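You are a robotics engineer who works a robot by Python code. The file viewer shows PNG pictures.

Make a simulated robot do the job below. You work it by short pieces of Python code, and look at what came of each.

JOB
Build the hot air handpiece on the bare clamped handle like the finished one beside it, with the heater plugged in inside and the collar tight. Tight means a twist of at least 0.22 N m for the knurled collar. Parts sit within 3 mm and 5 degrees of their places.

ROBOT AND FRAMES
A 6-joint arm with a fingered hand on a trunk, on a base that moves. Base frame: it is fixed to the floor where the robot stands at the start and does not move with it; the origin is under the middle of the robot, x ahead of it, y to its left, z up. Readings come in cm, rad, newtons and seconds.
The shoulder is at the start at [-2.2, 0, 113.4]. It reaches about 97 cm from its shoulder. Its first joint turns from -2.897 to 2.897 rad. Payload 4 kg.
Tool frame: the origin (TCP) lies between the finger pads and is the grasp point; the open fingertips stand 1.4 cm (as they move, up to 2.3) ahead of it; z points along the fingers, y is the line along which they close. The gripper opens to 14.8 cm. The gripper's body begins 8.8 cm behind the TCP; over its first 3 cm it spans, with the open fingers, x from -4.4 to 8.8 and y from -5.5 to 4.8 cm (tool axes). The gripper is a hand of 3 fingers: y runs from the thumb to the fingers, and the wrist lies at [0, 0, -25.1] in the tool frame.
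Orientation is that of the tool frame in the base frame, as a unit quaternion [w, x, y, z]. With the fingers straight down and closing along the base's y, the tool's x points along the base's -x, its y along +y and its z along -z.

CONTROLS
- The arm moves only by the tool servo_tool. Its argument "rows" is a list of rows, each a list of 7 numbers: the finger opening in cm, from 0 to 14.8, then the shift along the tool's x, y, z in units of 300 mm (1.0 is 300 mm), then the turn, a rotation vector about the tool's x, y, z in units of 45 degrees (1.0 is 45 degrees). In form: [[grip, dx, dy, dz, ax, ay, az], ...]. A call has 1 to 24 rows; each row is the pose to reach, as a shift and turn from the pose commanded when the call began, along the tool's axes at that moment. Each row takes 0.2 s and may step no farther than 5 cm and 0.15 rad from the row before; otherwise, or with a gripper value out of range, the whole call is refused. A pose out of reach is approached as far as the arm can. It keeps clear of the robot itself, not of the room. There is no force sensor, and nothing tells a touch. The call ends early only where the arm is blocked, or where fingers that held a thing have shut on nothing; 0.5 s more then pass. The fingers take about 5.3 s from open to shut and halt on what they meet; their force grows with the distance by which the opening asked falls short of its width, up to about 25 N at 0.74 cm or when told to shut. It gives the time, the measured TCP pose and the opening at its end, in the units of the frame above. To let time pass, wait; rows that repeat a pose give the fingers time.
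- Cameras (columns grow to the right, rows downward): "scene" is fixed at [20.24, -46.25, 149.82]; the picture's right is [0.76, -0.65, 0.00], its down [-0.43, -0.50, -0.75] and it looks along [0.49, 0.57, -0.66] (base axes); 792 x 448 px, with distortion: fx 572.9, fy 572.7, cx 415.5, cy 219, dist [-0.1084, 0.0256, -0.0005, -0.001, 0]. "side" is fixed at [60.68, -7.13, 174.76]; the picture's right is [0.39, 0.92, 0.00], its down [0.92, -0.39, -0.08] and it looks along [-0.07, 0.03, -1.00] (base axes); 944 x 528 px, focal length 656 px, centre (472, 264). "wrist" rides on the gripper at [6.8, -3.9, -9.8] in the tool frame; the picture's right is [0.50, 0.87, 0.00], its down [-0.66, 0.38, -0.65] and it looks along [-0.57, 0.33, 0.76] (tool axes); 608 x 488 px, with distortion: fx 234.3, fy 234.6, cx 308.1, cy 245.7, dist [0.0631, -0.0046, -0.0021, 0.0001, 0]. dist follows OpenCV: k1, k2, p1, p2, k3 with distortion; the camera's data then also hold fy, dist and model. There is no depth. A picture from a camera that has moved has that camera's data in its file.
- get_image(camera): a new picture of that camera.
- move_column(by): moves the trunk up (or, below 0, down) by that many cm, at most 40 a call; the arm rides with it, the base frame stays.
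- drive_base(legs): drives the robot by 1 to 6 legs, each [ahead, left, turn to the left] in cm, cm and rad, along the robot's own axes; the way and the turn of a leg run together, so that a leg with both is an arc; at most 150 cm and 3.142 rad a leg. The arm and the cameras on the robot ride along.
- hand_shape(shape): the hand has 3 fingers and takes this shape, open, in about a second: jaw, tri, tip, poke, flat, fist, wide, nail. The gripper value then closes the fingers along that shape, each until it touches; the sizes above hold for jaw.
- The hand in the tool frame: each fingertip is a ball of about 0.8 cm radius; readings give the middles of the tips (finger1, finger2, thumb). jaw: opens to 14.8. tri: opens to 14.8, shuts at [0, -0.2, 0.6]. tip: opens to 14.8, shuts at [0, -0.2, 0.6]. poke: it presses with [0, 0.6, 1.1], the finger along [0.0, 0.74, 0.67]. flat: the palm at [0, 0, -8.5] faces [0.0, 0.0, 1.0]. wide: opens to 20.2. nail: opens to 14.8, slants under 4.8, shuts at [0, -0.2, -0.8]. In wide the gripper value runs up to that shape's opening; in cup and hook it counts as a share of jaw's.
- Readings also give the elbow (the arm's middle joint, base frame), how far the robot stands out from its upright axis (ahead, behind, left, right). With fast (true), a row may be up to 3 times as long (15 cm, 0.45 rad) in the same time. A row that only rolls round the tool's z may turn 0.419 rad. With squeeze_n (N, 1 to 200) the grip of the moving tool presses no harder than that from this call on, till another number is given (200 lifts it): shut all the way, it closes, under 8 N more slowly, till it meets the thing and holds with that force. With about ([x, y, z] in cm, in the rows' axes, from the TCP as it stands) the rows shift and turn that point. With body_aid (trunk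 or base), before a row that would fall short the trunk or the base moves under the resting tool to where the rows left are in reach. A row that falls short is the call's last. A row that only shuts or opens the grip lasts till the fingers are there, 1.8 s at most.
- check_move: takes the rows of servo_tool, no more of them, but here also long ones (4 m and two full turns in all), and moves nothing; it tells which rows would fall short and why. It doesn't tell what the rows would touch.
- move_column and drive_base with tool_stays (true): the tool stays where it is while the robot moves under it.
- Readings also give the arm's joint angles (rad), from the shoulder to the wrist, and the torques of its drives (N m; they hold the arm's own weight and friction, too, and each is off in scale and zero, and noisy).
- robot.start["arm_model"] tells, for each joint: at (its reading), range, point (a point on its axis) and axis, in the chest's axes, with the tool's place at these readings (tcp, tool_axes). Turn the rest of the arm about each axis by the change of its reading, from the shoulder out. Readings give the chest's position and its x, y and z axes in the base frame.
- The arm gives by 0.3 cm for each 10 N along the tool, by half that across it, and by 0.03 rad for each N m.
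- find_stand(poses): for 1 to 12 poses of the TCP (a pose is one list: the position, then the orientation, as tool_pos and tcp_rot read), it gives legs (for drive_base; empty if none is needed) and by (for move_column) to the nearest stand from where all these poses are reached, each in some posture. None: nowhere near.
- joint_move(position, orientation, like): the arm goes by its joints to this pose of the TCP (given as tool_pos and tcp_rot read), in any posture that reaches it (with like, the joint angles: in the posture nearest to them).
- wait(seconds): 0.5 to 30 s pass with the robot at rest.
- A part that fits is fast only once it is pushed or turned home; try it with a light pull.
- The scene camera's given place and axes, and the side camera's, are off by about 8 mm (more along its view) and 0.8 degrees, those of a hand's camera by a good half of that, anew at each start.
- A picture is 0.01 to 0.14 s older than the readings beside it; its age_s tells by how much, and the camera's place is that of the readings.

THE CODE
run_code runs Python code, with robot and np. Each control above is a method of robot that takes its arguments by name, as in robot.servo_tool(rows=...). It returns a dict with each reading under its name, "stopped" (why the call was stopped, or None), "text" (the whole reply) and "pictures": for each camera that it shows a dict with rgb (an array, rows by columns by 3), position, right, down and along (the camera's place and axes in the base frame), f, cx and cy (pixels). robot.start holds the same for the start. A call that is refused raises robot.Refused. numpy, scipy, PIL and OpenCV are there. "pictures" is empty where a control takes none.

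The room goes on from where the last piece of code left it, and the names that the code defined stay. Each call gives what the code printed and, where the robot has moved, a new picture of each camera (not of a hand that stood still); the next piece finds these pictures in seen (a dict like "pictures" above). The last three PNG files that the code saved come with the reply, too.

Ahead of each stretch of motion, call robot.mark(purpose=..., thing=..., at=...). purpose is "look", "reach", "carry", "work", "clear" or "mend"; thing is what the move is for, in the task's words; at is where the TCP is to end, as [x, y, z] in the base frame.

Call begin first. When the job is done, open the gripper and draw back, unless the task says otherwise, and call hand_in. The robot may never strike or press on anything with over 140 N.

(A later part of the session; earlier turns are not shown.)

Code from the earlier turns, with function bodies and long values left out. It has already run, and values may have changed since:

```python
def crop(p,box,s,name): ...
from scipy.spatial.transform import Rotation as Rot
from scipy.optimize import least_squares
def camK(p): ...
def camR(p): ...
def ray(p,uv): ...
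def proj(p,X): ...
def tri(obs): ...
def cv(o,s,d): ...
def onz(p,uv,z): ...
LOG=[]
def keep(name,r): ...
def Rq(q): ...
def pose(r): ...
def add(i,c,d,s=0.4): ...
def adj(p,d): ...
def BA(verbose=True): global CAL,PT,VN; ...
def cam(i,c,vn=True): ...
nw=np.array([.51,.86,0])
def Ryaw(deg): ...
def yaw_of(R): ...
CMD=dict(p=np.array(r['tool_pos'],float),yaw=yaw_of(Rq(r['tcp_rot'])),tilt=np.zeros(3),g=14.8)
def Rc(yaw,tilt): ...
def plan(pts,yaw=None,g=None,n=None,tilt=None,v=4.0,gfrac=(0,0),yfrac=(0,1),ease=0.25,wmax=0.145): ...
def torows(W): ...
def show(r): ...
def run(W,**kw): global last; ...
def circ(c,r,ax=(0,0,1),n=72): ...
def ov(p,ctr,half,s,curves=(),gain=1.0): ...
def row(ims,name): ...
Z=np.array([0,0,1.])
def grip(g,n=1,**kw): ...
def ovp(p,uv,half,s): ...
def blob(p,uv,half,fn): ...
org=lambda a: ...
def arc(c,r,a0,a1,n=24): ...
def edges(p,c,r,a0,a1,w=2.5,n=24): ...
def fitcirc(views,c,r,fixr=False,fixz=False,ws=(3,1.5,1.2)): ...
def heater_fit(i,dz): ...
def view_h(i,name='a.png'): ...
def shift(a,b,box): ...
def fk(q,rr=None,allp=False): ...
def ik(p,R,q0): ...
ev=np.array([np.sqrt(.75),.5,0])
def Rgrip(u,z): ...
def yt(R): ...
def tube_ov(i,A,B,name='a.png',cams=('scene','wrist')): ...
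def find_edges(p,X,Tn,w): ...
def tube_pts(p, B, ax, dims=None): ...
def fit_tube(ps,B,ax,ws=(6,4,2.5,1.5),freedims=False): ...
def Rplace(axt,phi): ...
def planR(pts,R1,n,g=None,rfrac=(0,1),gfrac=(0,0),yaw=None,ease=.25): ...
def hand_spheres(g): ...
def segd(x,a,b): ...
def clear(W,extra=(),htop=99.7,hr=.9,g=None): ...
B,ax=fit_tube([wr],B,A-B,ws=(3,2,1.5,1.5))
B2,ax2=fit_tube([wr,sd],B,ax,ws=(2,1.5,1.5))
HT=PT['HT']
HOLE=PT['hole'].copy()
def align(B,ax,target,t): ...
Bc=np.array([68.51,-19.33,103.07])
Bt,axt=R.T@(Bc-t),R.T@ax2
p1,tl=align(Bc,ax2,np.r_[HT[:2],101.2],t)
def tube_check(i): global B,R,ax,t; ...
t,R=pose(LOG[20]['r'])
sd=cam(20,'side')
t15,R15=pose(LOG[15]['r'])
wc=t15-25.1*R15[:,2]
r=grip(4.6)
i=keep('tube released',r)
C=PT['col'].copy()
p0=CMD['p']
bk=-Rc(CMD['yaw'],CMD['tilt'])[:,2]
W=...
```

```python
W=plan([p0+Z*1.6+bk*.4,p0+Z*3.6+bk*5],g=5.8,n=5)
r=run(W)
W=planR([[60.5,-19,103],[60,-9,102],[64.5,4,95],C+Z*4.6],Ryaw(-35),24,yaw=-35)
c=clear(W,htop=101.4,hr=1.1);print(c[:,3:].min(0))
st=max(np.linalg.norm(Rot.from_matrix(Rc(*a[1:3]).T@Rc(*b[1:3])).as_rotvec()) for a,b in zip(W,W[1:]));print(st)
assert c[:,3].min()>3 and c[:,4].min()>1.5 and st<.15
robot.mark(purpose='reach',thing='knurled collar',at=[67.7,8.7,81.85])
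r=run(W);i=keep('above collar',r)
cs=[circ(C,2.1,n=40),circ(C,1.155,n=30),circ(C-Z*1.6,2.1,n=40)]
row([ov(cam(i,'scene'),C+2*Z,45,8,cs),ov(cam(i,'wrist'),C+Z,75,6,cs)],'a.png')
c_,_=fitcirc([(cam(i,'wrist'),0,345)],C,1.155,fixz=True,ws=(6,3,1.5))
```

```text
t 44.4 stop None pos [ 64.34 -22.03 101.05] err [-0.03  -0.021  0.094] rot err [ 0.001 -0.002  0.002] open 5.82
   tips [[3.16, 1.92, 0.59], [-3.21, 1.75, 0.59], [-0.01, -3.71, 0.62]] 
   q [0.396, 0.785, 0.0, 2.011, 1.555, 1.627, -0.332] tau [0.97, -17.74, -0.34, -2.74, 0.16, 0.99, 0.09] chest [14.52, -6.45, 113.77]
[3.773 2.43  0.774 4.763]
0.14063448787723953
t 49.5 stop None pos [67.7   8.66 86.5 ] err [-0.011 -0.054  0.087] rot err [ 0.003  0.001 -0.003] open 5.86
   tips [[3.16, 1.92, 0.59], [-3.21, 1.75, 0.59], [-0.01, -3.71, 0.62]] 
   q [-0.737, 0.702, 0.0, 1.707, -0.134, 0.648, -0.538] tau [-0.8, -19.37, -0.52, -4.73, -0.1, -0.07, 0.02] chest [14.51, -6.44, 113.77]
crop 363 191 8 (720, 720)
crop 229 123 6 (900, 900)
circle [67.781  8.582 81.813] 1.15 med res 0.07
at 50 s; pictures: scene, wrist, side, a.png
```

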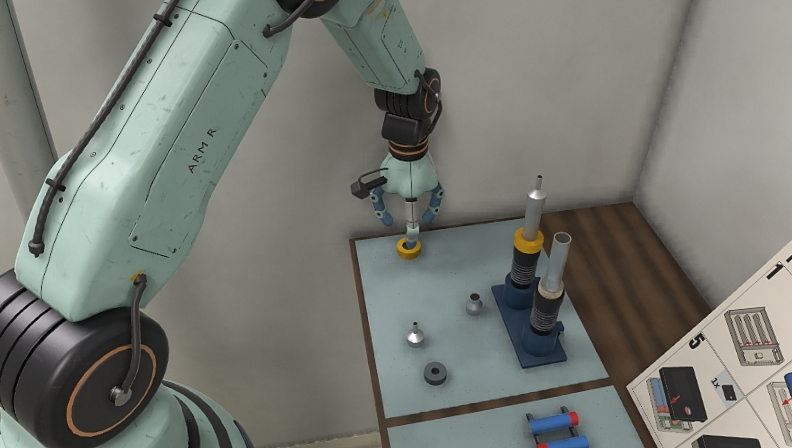

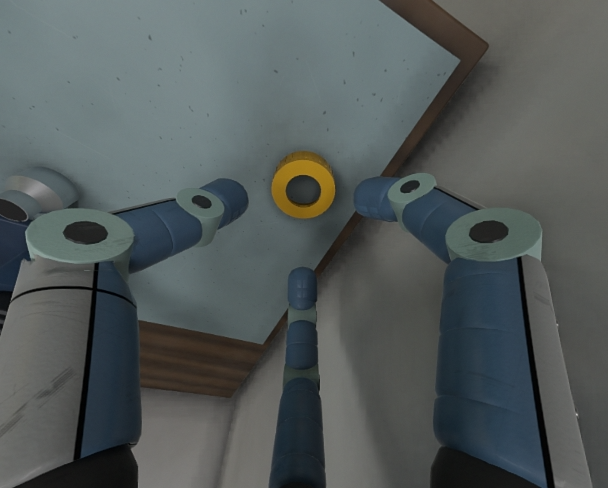

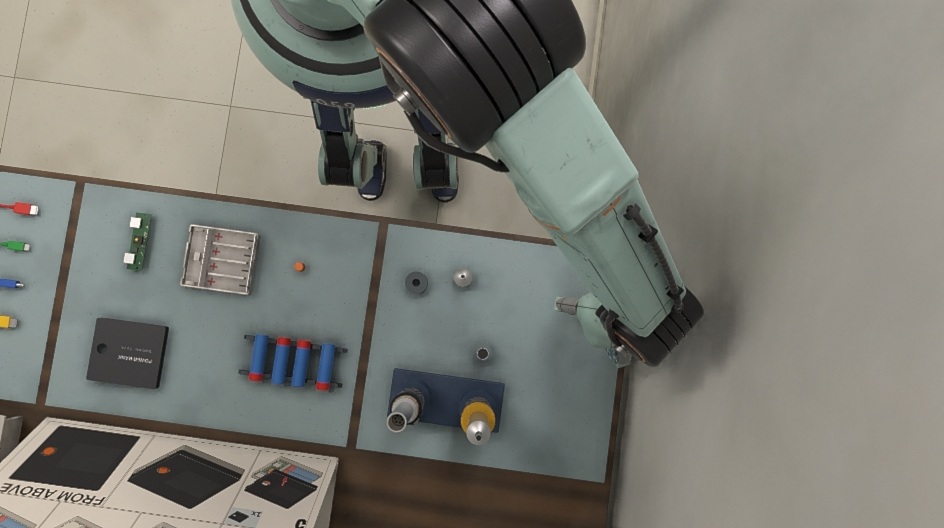

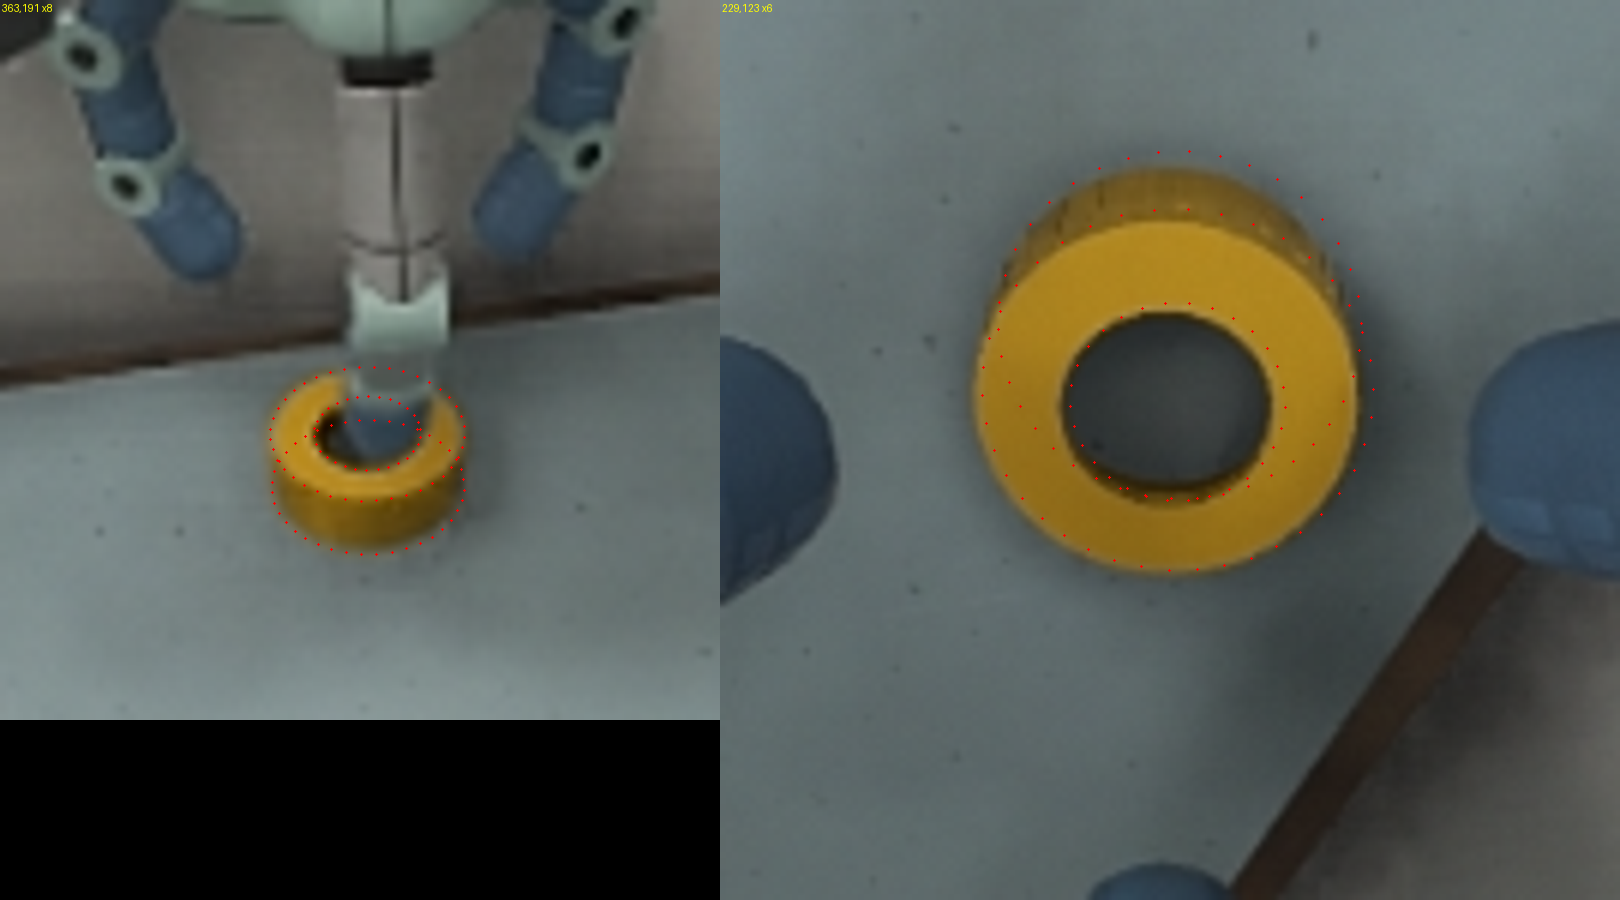

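```python
add(22,'wrist',dict(col=proj(cam(22,'wrist'),c_)[0]),.4)
MP=np.mean([pose(l['r'])[1].T@(l['pics']['wrist']['position']-pose(l['r'])[0]) for l in LOG],0)
MR=Rot.from_matrix([pose(l['r'])[1].T@camR(l['pics']['wrist']) for l in LOG]).mean().as_matrix();print(MP)
def camat(i,t,R):
    p=dict(LOG[i]['pics']['wrist']);p['position']=t+R@MP;p['right'],p['down'],p['along']=(R@MR).T;return adj(p,CAL['wrist'])
def camcmd(i): return camat(i,CMD['p']+Z*.03,Rc(CMD['yaw'],CMD['tilt']))
c2,_=fitcirc([(camcmd(22),0,345)],C,1.155,fixz=True,ws=(6,3,1.5))
tg_=(c2+c_+C)/3
r=run(plan([np.r_[tg_[:2],81.83]],n=5,g=5.2,gfrac=(.2,1)));i=keep('at collar',r)
c2,_=fitcirc([(camcmd(i),0,345)],C,1.155,fixz=True,ws=(6,3,1.5))
assert np.linalg.norm((c2-CMD['p'])[:2])<.25
r=grip(0,squeeze_n=12);i=keep('collar gripped',r)
c2,_=fitcirc([(camcmd(i),0,345)],C,1.155,fixz=True,ws=(6,3,1.5))
row([ov(cam(i,'scene'),C+2*Z,45,8,cs),ov(camcmd(i),C,75,6,cs)],'a.png')
```

```text
[ 6.778 -3.901 -9.819]
circle [67.688  8.767 81.813] 1.145 med res 0.07
t 50.9 stop None pos [67.77  8.64 81.91] err [ 0.043 -0.048  0.08 ] rot err [ 0.003  0.001 -0.005] open 5.1
   tips [[2.91, 1.72, 0.6], [-2.81, 1.64, 0.59], [-0.03, -3.43, 0.6]] 
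   q [-0.728, 0.794, 0.0, 1.691, -0.148, 0.569, -0.527] tau [-2.05, -20.69, -0.5, -4.5, 0.03, 0.06, 0.09] chest [14.51, -6.45, 113.77]
circle [67.736  8.814 81.813] 1.159 med res 0.07
t 52.3 stop None pos [67.77  8.66 81.94] err [ 0.043 -0.028  0.11 ] rot err [ 0.003  0.001 -0.005] open 3.49
   tips [[2.26, 1.31, 0.63], [-2.06, 1.27, 0.6], [0.05, -2.54, 0.58]] 
   q [-0.728, 0.794, 0.0, 1.691, -0.148, 0.569, -0.525] tau [-1.49, -19.97, -0.54, -4.33, 0.01, -0.02, 0.04] chest [14.52, -6.45, 113.77]
circle [67.787  8.76  81.813] 1.169 med res 0.09
crop 363 191 8 (720, 720)
crop 225 160 6 (900, 900)
at 52 s; pictures: scene, wrist, side, a.png
```

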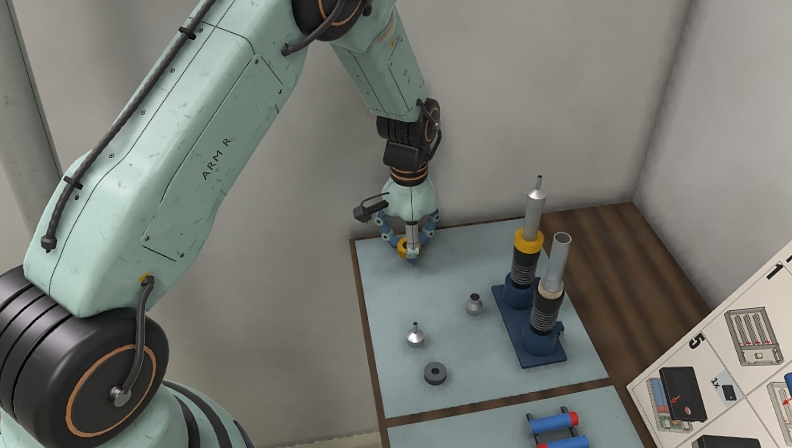

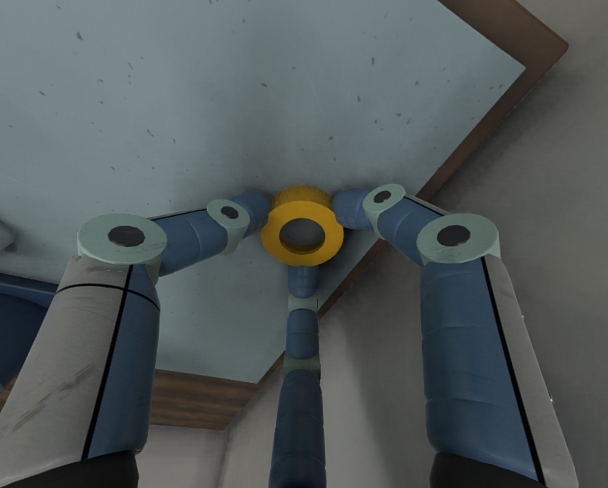

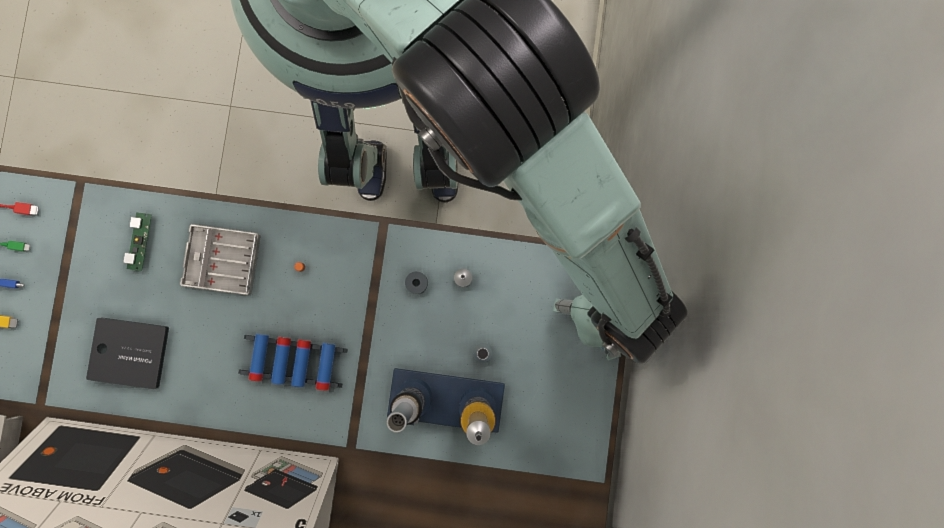

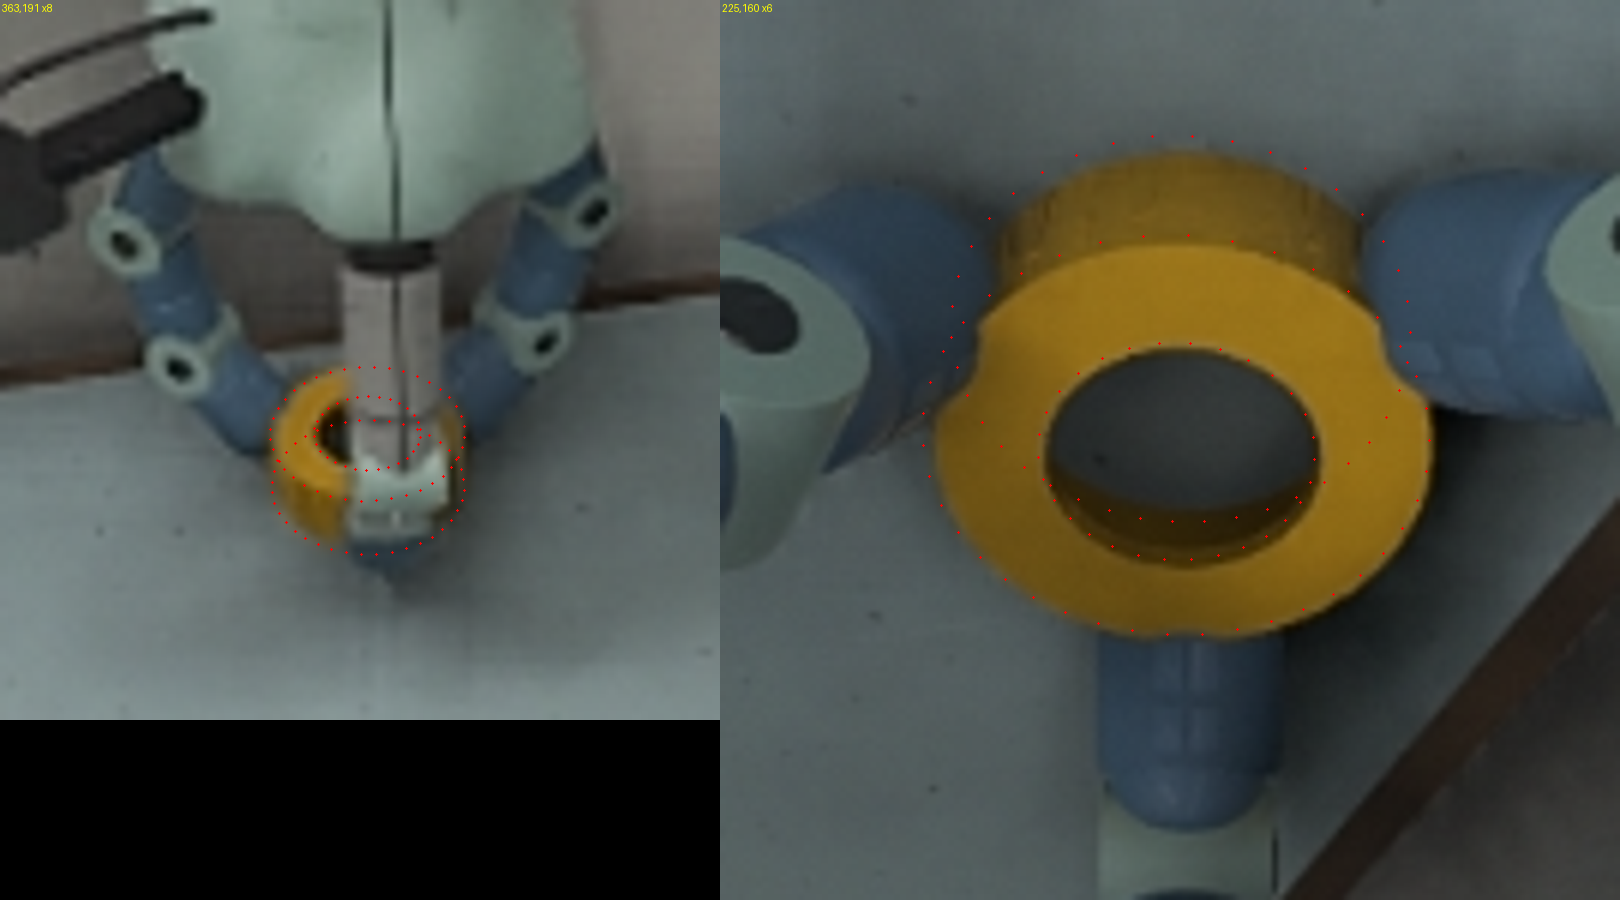

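```python
TT,_=fitcirc([(cam(24,'scene'),0,345),(cam(24,'side'),0,345)],HOLE+Z*8.42,.92,ws=(1,.8,.8))
W=plan([CMD['p']+[-.3,-.5,5],[64.8,2,97],[64,-8,106.5],[66,-16,109],np.r_[TT[:2],108.5]],yaw=58,n=18,yfrac=(.15,1))
c=clear(W,[(Z*.8,2.3)],htop=101.4,hr=1.1,g=4);print(len(W),c[:,3:].min(0));print(robot.check_move(rows=torows(W))['text'])
assert c[:,3].min()>1.5
robot.mark(purpose='carry',thing='knurled collar',at=[float(TT[0]),float(TT[1]),95.3])
r=run(W);i=keep('collar over tube',r)
t,R=pose(r)
cs=[circ(TT,1.085,n=30),circ(t-Z*.05,1.16,n=30),circ(t-Z*.05,2.07,n=40)]
row([ov(cam(i,'scene'),TT+3*Z,45,8,cs),ov(cam(i,'wrist'),TT+Z*3.5,70,6,cs)],'a.png')
```

```text
circle [ 68.594 -19.379 102.438] 0.897 med res 0.1
18 [ 5.696  2.901  0.795 -0.875]
every row is in reach
fingertips at the last pose, as now bent (base frame): [[66.2, -20.6, 107.9], [68.6, -16.9, 107.9], [70.7, -20.7, 107.9]]
t 56.3 stop None pos [ 68.56 -19.53 108.49] err [-0.034 -0.151 -0.01 ] rot err [ 0.    -0.004 -0.002] open 3.49
   tips [[2.26, 1.31, 0.63], [-2.09, 1.19, 0.59], [0.05, -2.54, 0.58]] 
   q [-0.209, 0.332, 0.0, 1.573, -0.028, 1.114, -2.784] tau [-0.78, -16.96, -0.57, -6.25, -0.09, -0.17, 0.08] chest [14.5, -6.44, 113.77]
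crop 521 174 8 (720, 720)
crop 233 139 6 (840, 840)
at 56 s; pictures: scene, wrist, side, a.png
```

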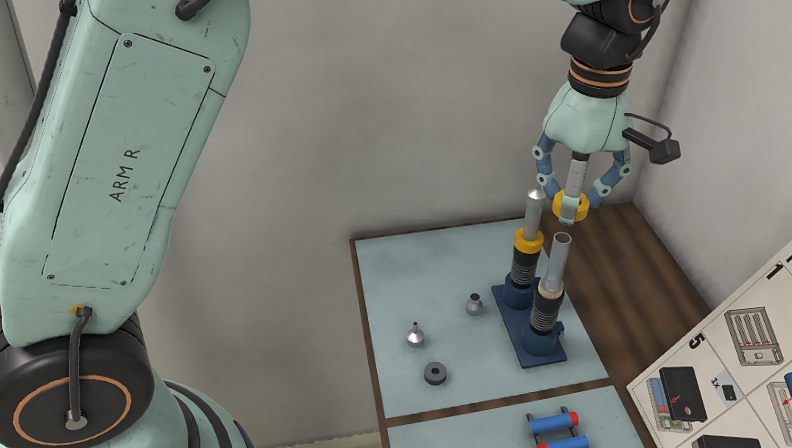

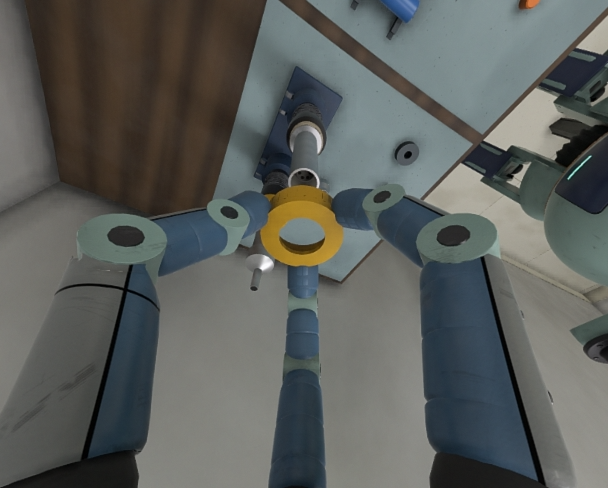

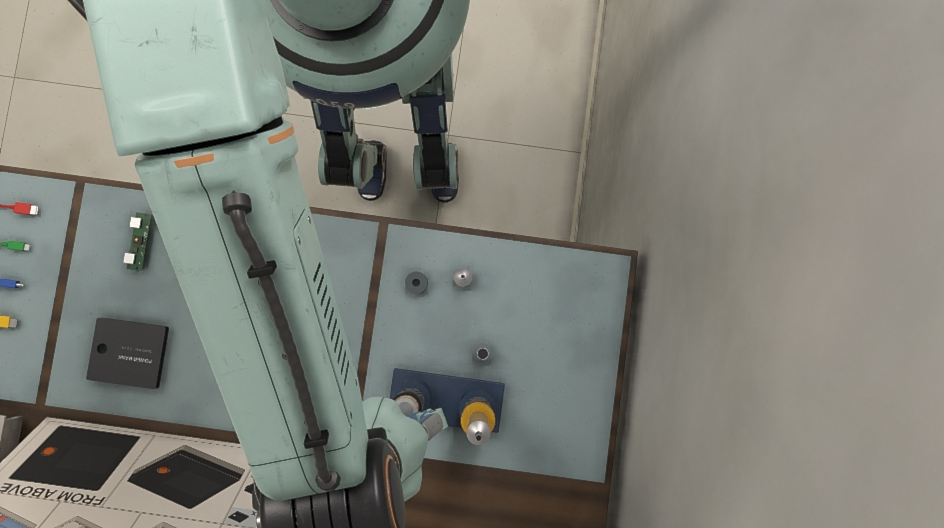

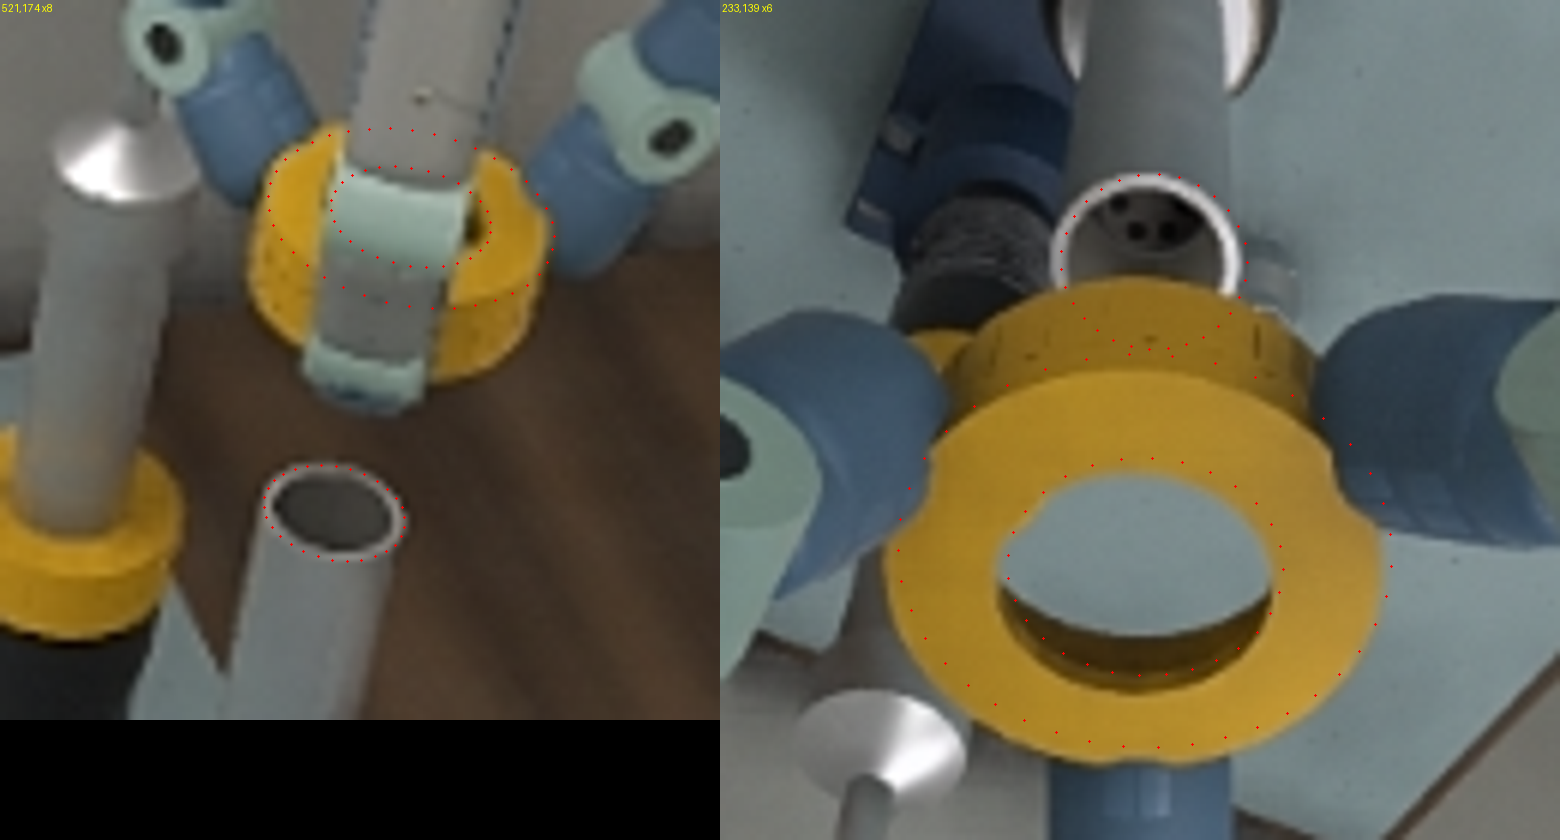

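```python
wr=cam(25,'wrist')
c,_=fitcirc([(wr,0,345)],PT['stand'],.55,fixz=True,ws=(2.5,1.5,1));add(25,'wrist',dict(stand=proj(wr,c)[0]),.5)
c,_=fitcirc([(wr,165,375)],TT+[.08,0,0],.92,fixz=True,fixr=True,ws=(1.2,1,1));add(25,'wrist',dict(TT=proj(wr,c)[0]),.3)
for cn in ('scene','side'):
    p=cam(24,cn);c,_=fitcirc([(p,0,345)],TT,.9,fixz=True,ws=(1,.8));add(24,cn,dict(TT=proj(p,c)[0]),.25)
b=blob(wr,(254,289),5,lambda a:(85-a.mean(2))/30);print(b);add(25,'wrist',dict(mtip=b),.7)
add(25,'wrist',dict(pC=(296.5,66.5),pA=(342,97.3)),1.0)
add(21,'wrist',dict(mtip=(219.5,58.5)),1.0)
BA(False);print(CAL['wrist'],VN[25],PT['TT'],PT['hole'],PT['mtip'])
wr=cam(25,'wrist');sc=cam(25,'scene');t,R=pose(LOG[25]['r']);TT=PT['TT'].copy();HOLE=PT['hole'].copy()
for j in (14,15,17,22): fitcirc([(cam(j,'wrist'),0,345)],PT['col'],1.155,fixz=True,ws=(3,1.5))
ch,_=fitcirc([(wr,0,345)],t,1.155,fixr=True,ws=(4,2,1.2))
co,_=fitcirc([(wr,0,180),(wr,235,305),(sc,70,130),(sc,275,315)],ch,2.08,ws=(2,1.5,1.2))
print(ch-TT,co-TT)
cs=[circ(TT,1.085,n=30),circ(ch,1.155,n=30),circ(ch,2.08,n=40),circ(ch-1.55*Z,2.08,n=40)]
row([ov(sc,TT+3*Z,35,11,cs),ov(wr,TT+Z*3.5,70,6,cs)],'a.png')
```

```text
circle [ 53.824 -12.96   81.52 ] 0.55 med res 0.09
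circle [ 68.699 -19.393 102.438] 0.92 med res 0.1
circle [ 68.58  -19.366 102.438] 0.896 med res 0.05
circle [ 68.599 -19.386 102.438] 0.9 med res 0.05
[253.353 288.057]
[ 0.515 -0.097  0.839 -0.002 -0.009  0.004] [ 0.017 -0.006  0.015  0.     0.    -0.   ] [ 68.642 -19.378 102.395] [ 68.531 -19.31   94.007] [ 73.164 -11.557 105.252]
circle [67.756  8.714 81.79 ] 1.15 med res 0.11
circle [67.747  8.706 81.79 ] 1.154 med res 0.05
circle [67.748  8.705 81.79 ] 1.142 med res 0.1
circle [67.753  8.692 81.79 ] 1.146 med res 0.08
circle [ 68.586 -19.577 108.685] 1.155 med res 0.15
circle [ 68.597 -19.46  108.539] 2.08 med res 0.21
[-0.056 -0.199  6.29 ] [-0.045 -0.081  6.144]
crop 531 184 11 (770, 770)
crop 232 139 6 (840, 840)
at 56 s; pictures: a.png
```

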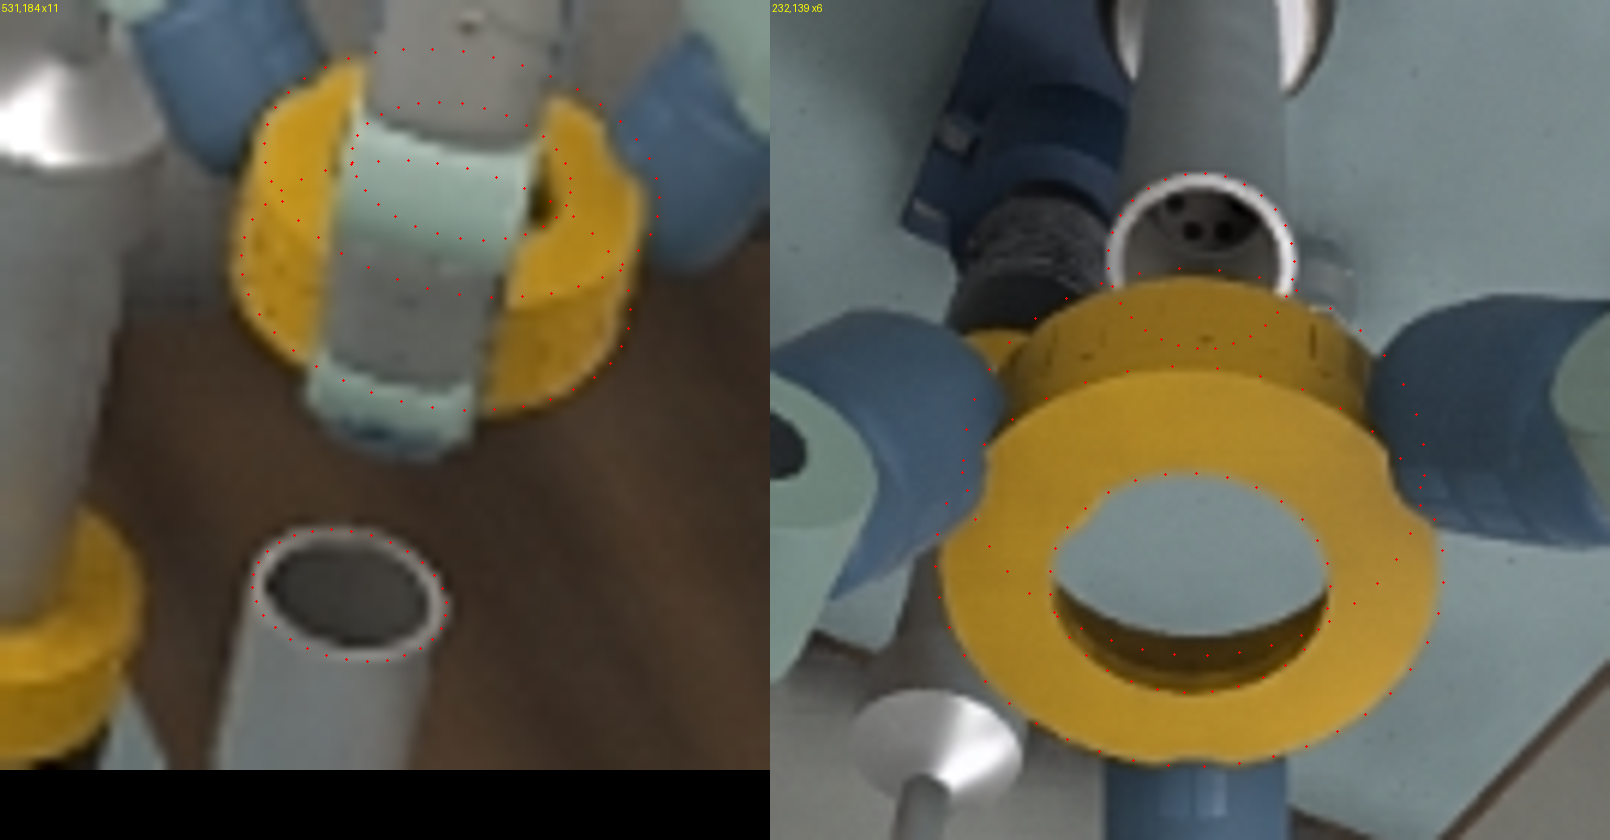

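```python
Ct=R.T@(np.array([68.597,-19.45,108.53])-t)
r=run(plan([CMD['p']+[.04,.065,-5.6]],n=6));i=keep('collar at rim',r)
t,R=pose(r);wr=cam(i,'wrist');sc=cam(i,'scene')
cs=[circ(TT,1.085,n=30),circ(TT+Z*.55,2.08,n=40),circ(TT-Z*1.0,2.08,n=40)]
row([ov(sc,TT,35,11,cs),ov(wr,TT,50,8,cs)],'a.png')
```

```text
t 58.0 stop None pos [ 68.64 -19.31 103.  ] err [0.006 0.004 0.1  ] rot err [ 0.    -0.004 -0.002] open 3.49
   tips [[2.18, 1.25, 0.6], [-2.09, 1.19, 0.59], [0.05, -2.54, 0.58]] 
   q [-0.208, 0.394, 0.0, 1.646, -0.031, 0.977, -2.779] tau [0.06, -17.28, -0.65, -6.09, -0.01, -0.15, 0.0] chest [14.52, -6.45, 113.77]
crop 527 202 11 (770, 770)
crop 250 180 8 (800, 800)
at 58 s; pictures: scene, wrist, side, a.png
```

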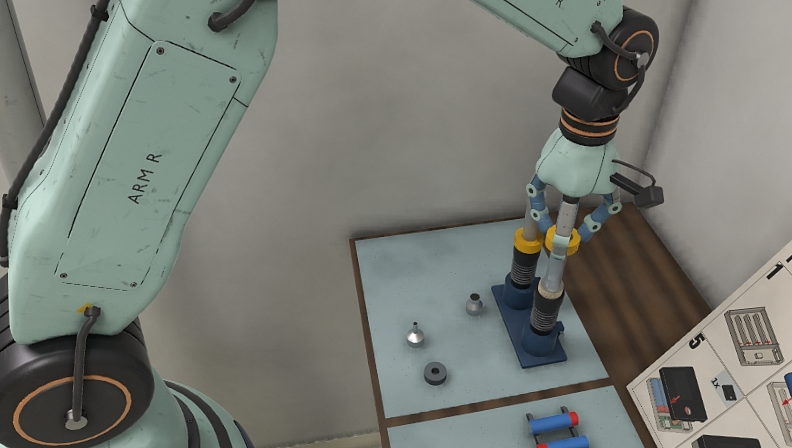

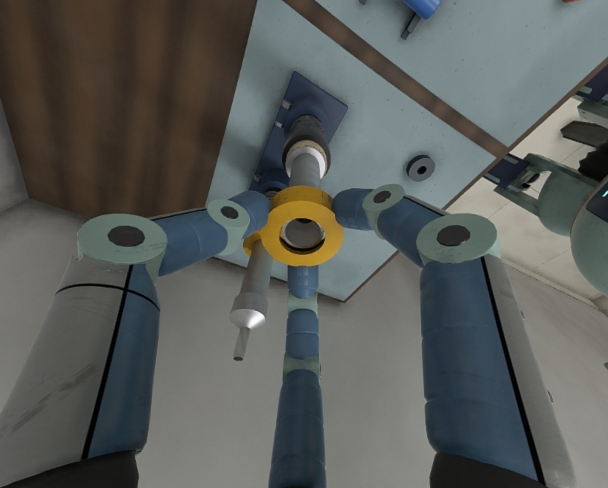

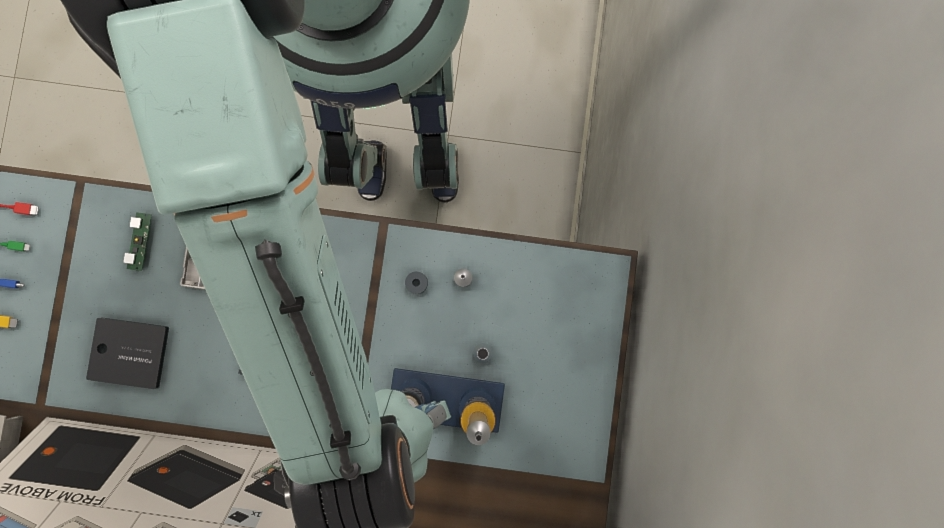

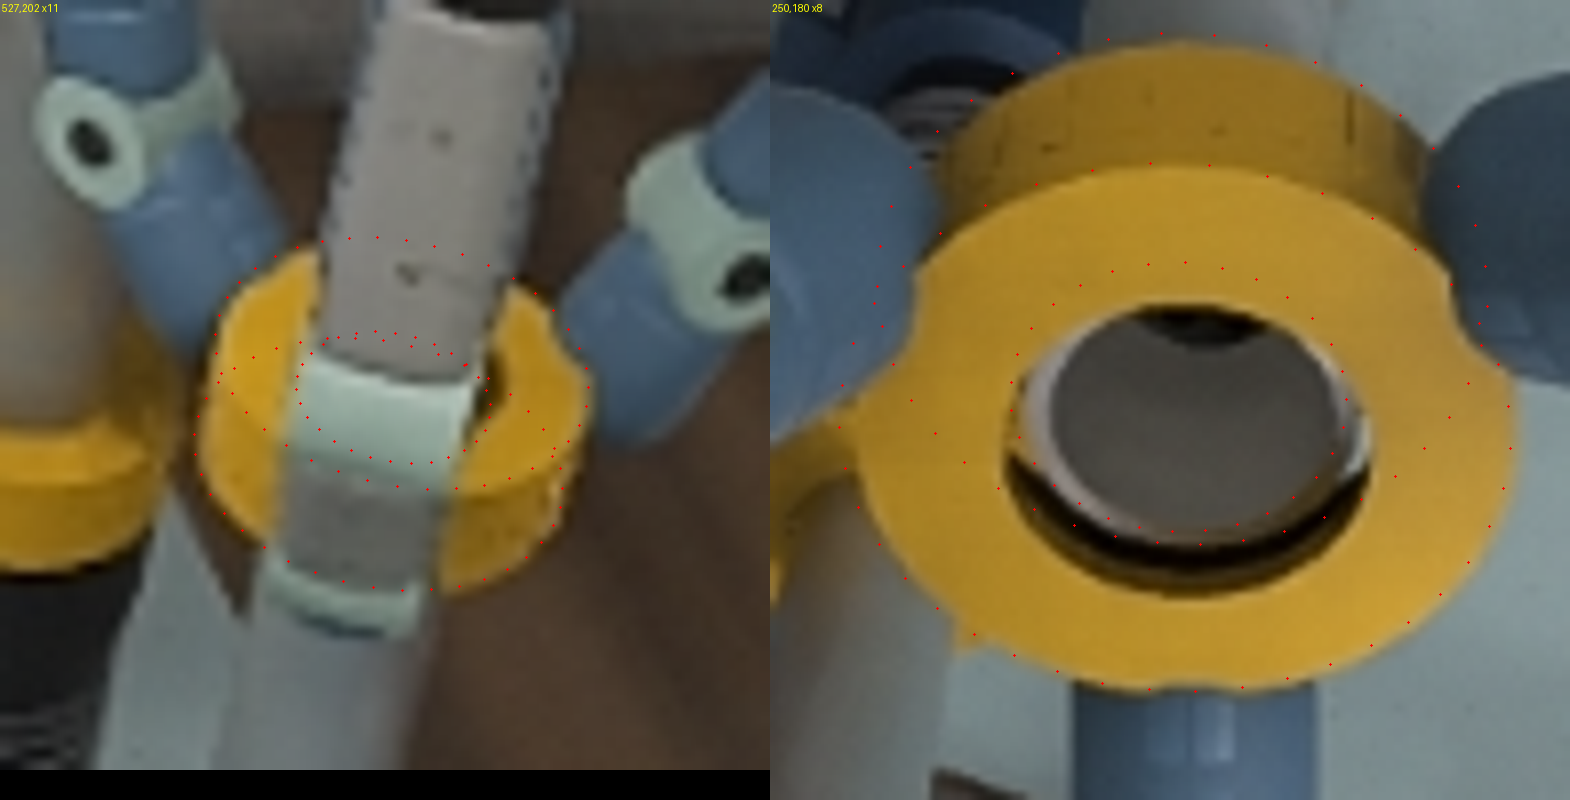

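```python
r=run(plan([CMD['p']+[-.015,0,-1.2]],n=4))
assert abs(r['tool_pos'][2]-CMD['p'][2])<.22 and r['joint torques'][1]<-15.5
r=run(plan([[68.56,-19.28,96.1]],n=8));i=keep('collar above thread',r)
def col_view(i,name='a.png'):
    t,R=pose(LOG[i]['r']);wr=cam(i,'wrist');sc=cam(i,'scene');z=(t+R@Ct)[2]
    cs=[circ(np.r_[HOLE[:2],z],2.08,n=40),circ(np.r_[HOLE[:2],z-1.55],2.08,n=40)]
    row([ov(sc,HOLE+3*Z,(40,45),9,cs),ov(wr,HOLE+3.5*Z,(70,100),4,cs)],name)
col_view(i)
```

```text
t 59.1 stop None pos [ 68.67 -19.33 101.71] err [ 0.051 -0.016  0.01 ] rot err [ 0.    -0.004 -0.002] open 3.49
   tips [[2.18, 1.25, 0.6], [-2.09, 1.19, 0.59], [0.05, -2.54, 0.58]] 
   q [-0.208, 0.408, 0.0, 1.66, -0.031, 0.948, -2.779] tau [0.02, -17.63, -0.38, -6.23, 0.0, -0.1, 0.06] chest [14.52, -6.45, 113.77]
t 61.0 stop None pos [ 68.66 -19.3   96.06] err [ 0.1  -0.02 -0.04] rot err [ 0.    -0.004 -0.002] open 3.49
   tips [[2.18, 1.25, 0.6], [-2.09, 1.19, 0.59], [0.05, -2.54, 0.58]] 
   q [-0.206, 0.49, 0.0, 1.707, -0.035, 0.82, -2.775] tau [-0.42, -18.22, -0.78, -5.79, -0.03, -0.16, 0.03] chest [14.53, -6.45, 113.77]
crop 514 223 9 (720, 810)
crop 231 157 4 (560, 800)
at 61 s; pictures: scene, wrist, side, a.png
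```

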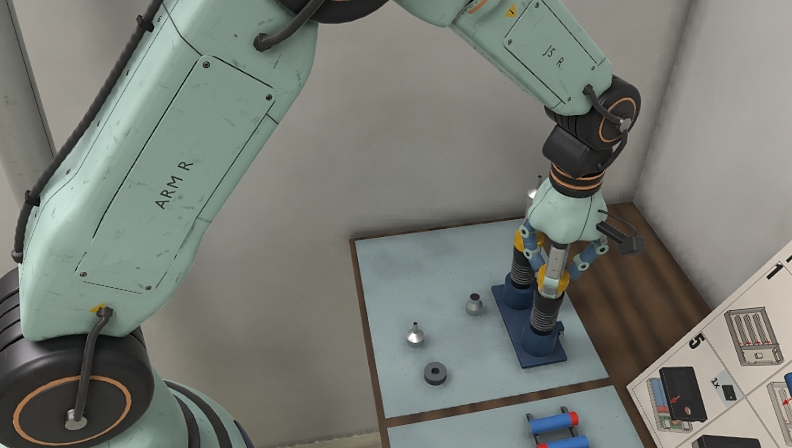

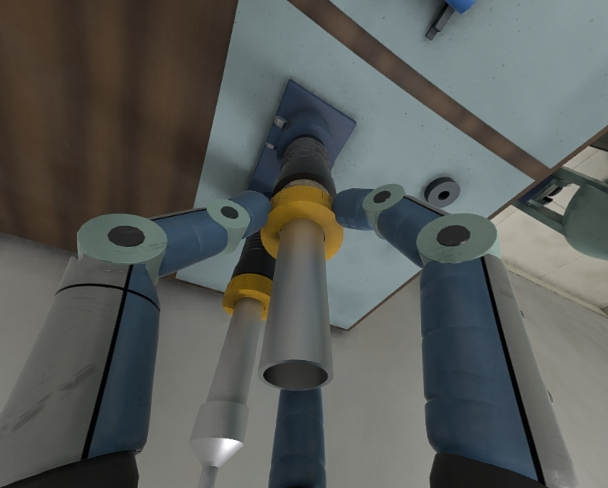

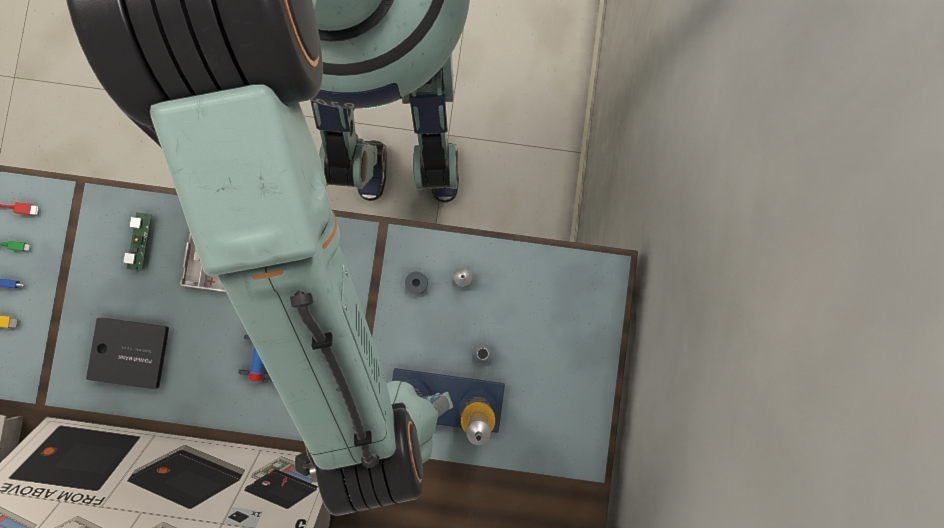

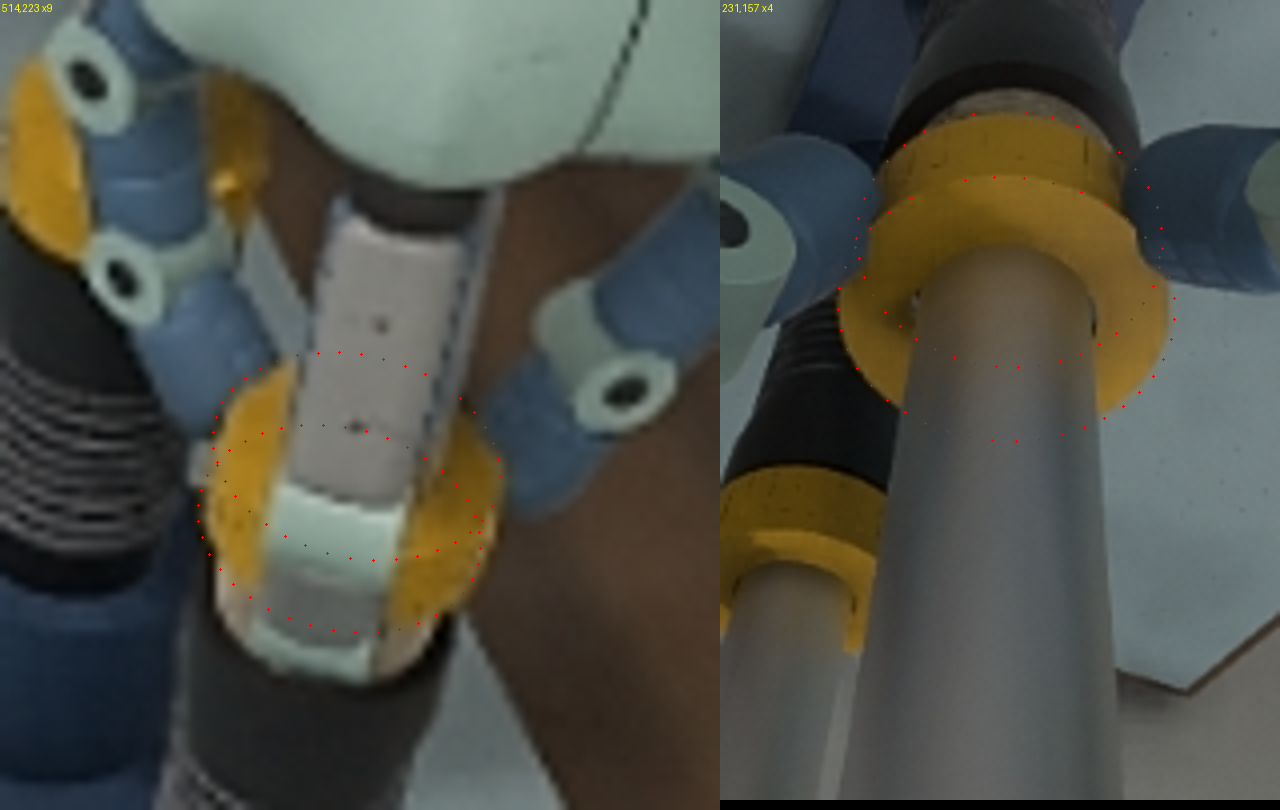

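```python
MC,_=fitcirc([(cam(0,'scene'),110,310),(cam(0,'side'),50,260),(cam(27,'wrist'),235,310)],np.r_[PT['mtip'][:2],94.6],2.08,ws=(2,1.2,1))
r=run(plan([[68.51,-19.26,95.15]],n=4));i=keep('collar on thread',r)
col_view(i)
```

```text
circle [ 73.067 -11.568  94.676] 2.122 med res 0.2
t 62.1 stop None pos [ 68.56 -19.24  95.18] err [0.05 0.02 0.03] rot err [-0.001 -0.003 -0.002] open 3.48
   tips [[2.18, 1.25, 0.6], [-2.14, 1.27, 0.54], [0.05, -2.54, 0.58]] 
   q [-0.206, 0.504, 0.0, 1.714, -0.035, 0.799, -2.773] tau [-0.56, -18.72, -0.13, -5.47, -0.09, -0.04, 0.03] chest [14.51, -6.45, 113.77]
crop 514 223 9 (720, 810)
crop 229 170 4 (560, 800)
at 62 s; pictures: scene, wrist, side, a.png
```

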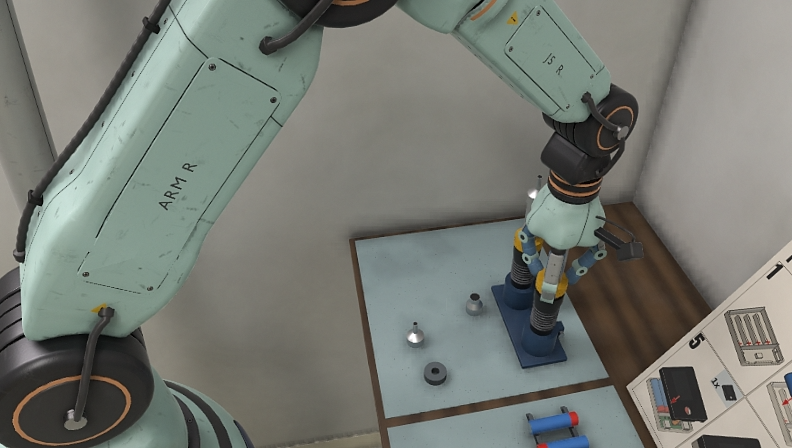

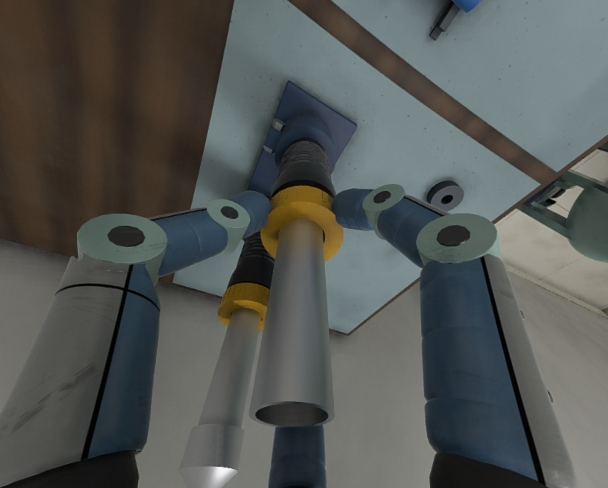

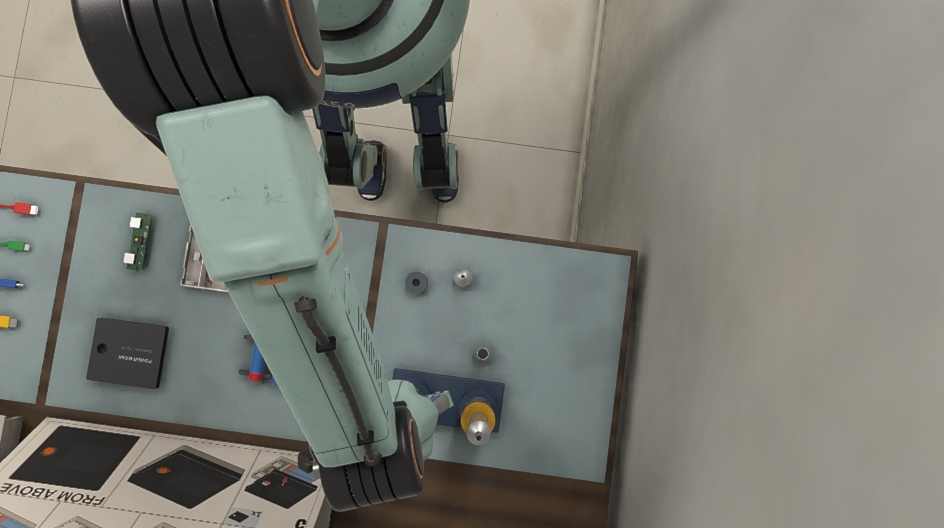

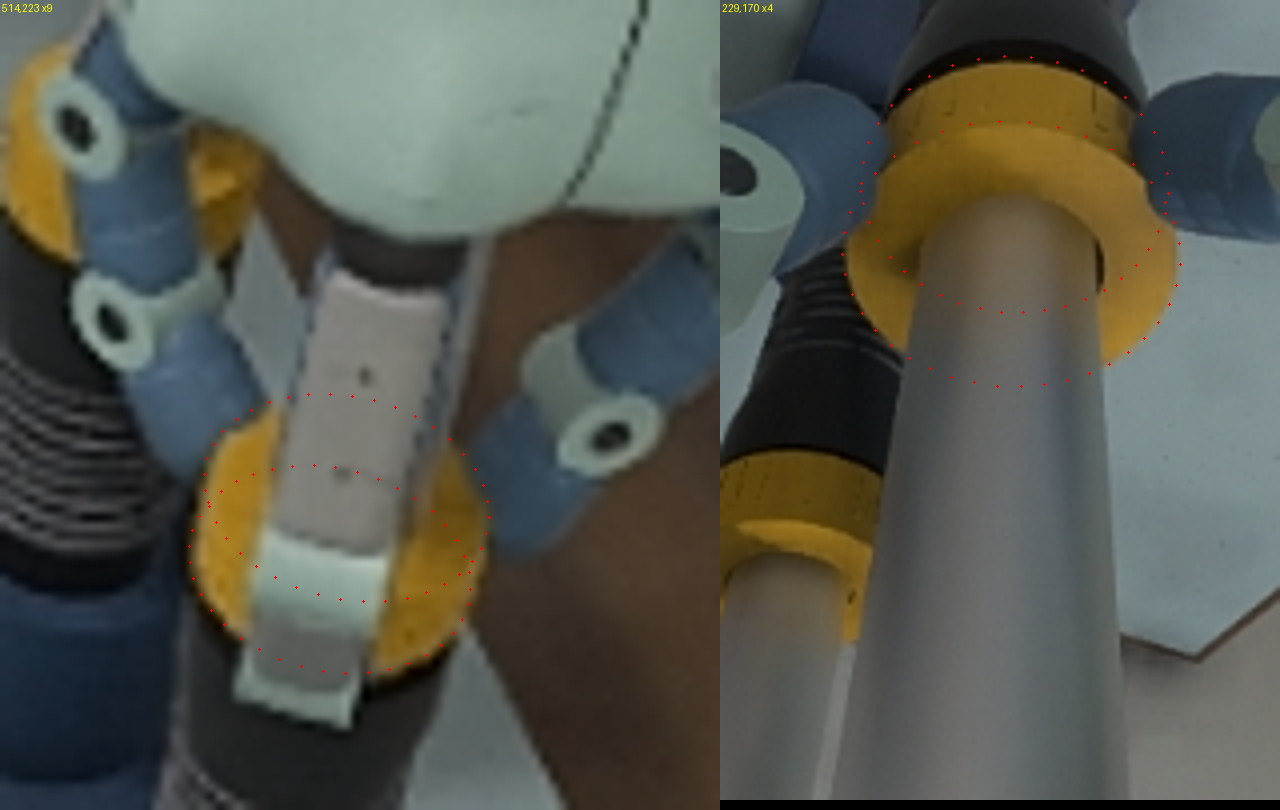

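```python
r=run(plan([[68.51,-19.26,94.72]],n=3));i=keep('collar contact',r)
col_view(i)
```

```text
t 63.0 stop None pos [ 68.54 -19.25  95.  ] err [0.03 0.01 0.28] rot err [-0.003 -0.006 -0.002] open 3.52
   tips [[2.2, 1.23, 0.51], [-2.14, 1.27, 0.54], [0.05, -2.54, 0.58]] 
   q [-0.206, 0.506, 0.0, 1.716, -0.037, 0.794, -2.773] tau [-0.04, -13.65, -0.41, -3.36, 0.04, -0.1, 0.03] chest [14.45, -6.61, 113.86]
crop 514 223 9 (720, 810)
crop 229 174 4 (560, 800)
at 63 s; pictures: scene, wrist, side, a.png
```

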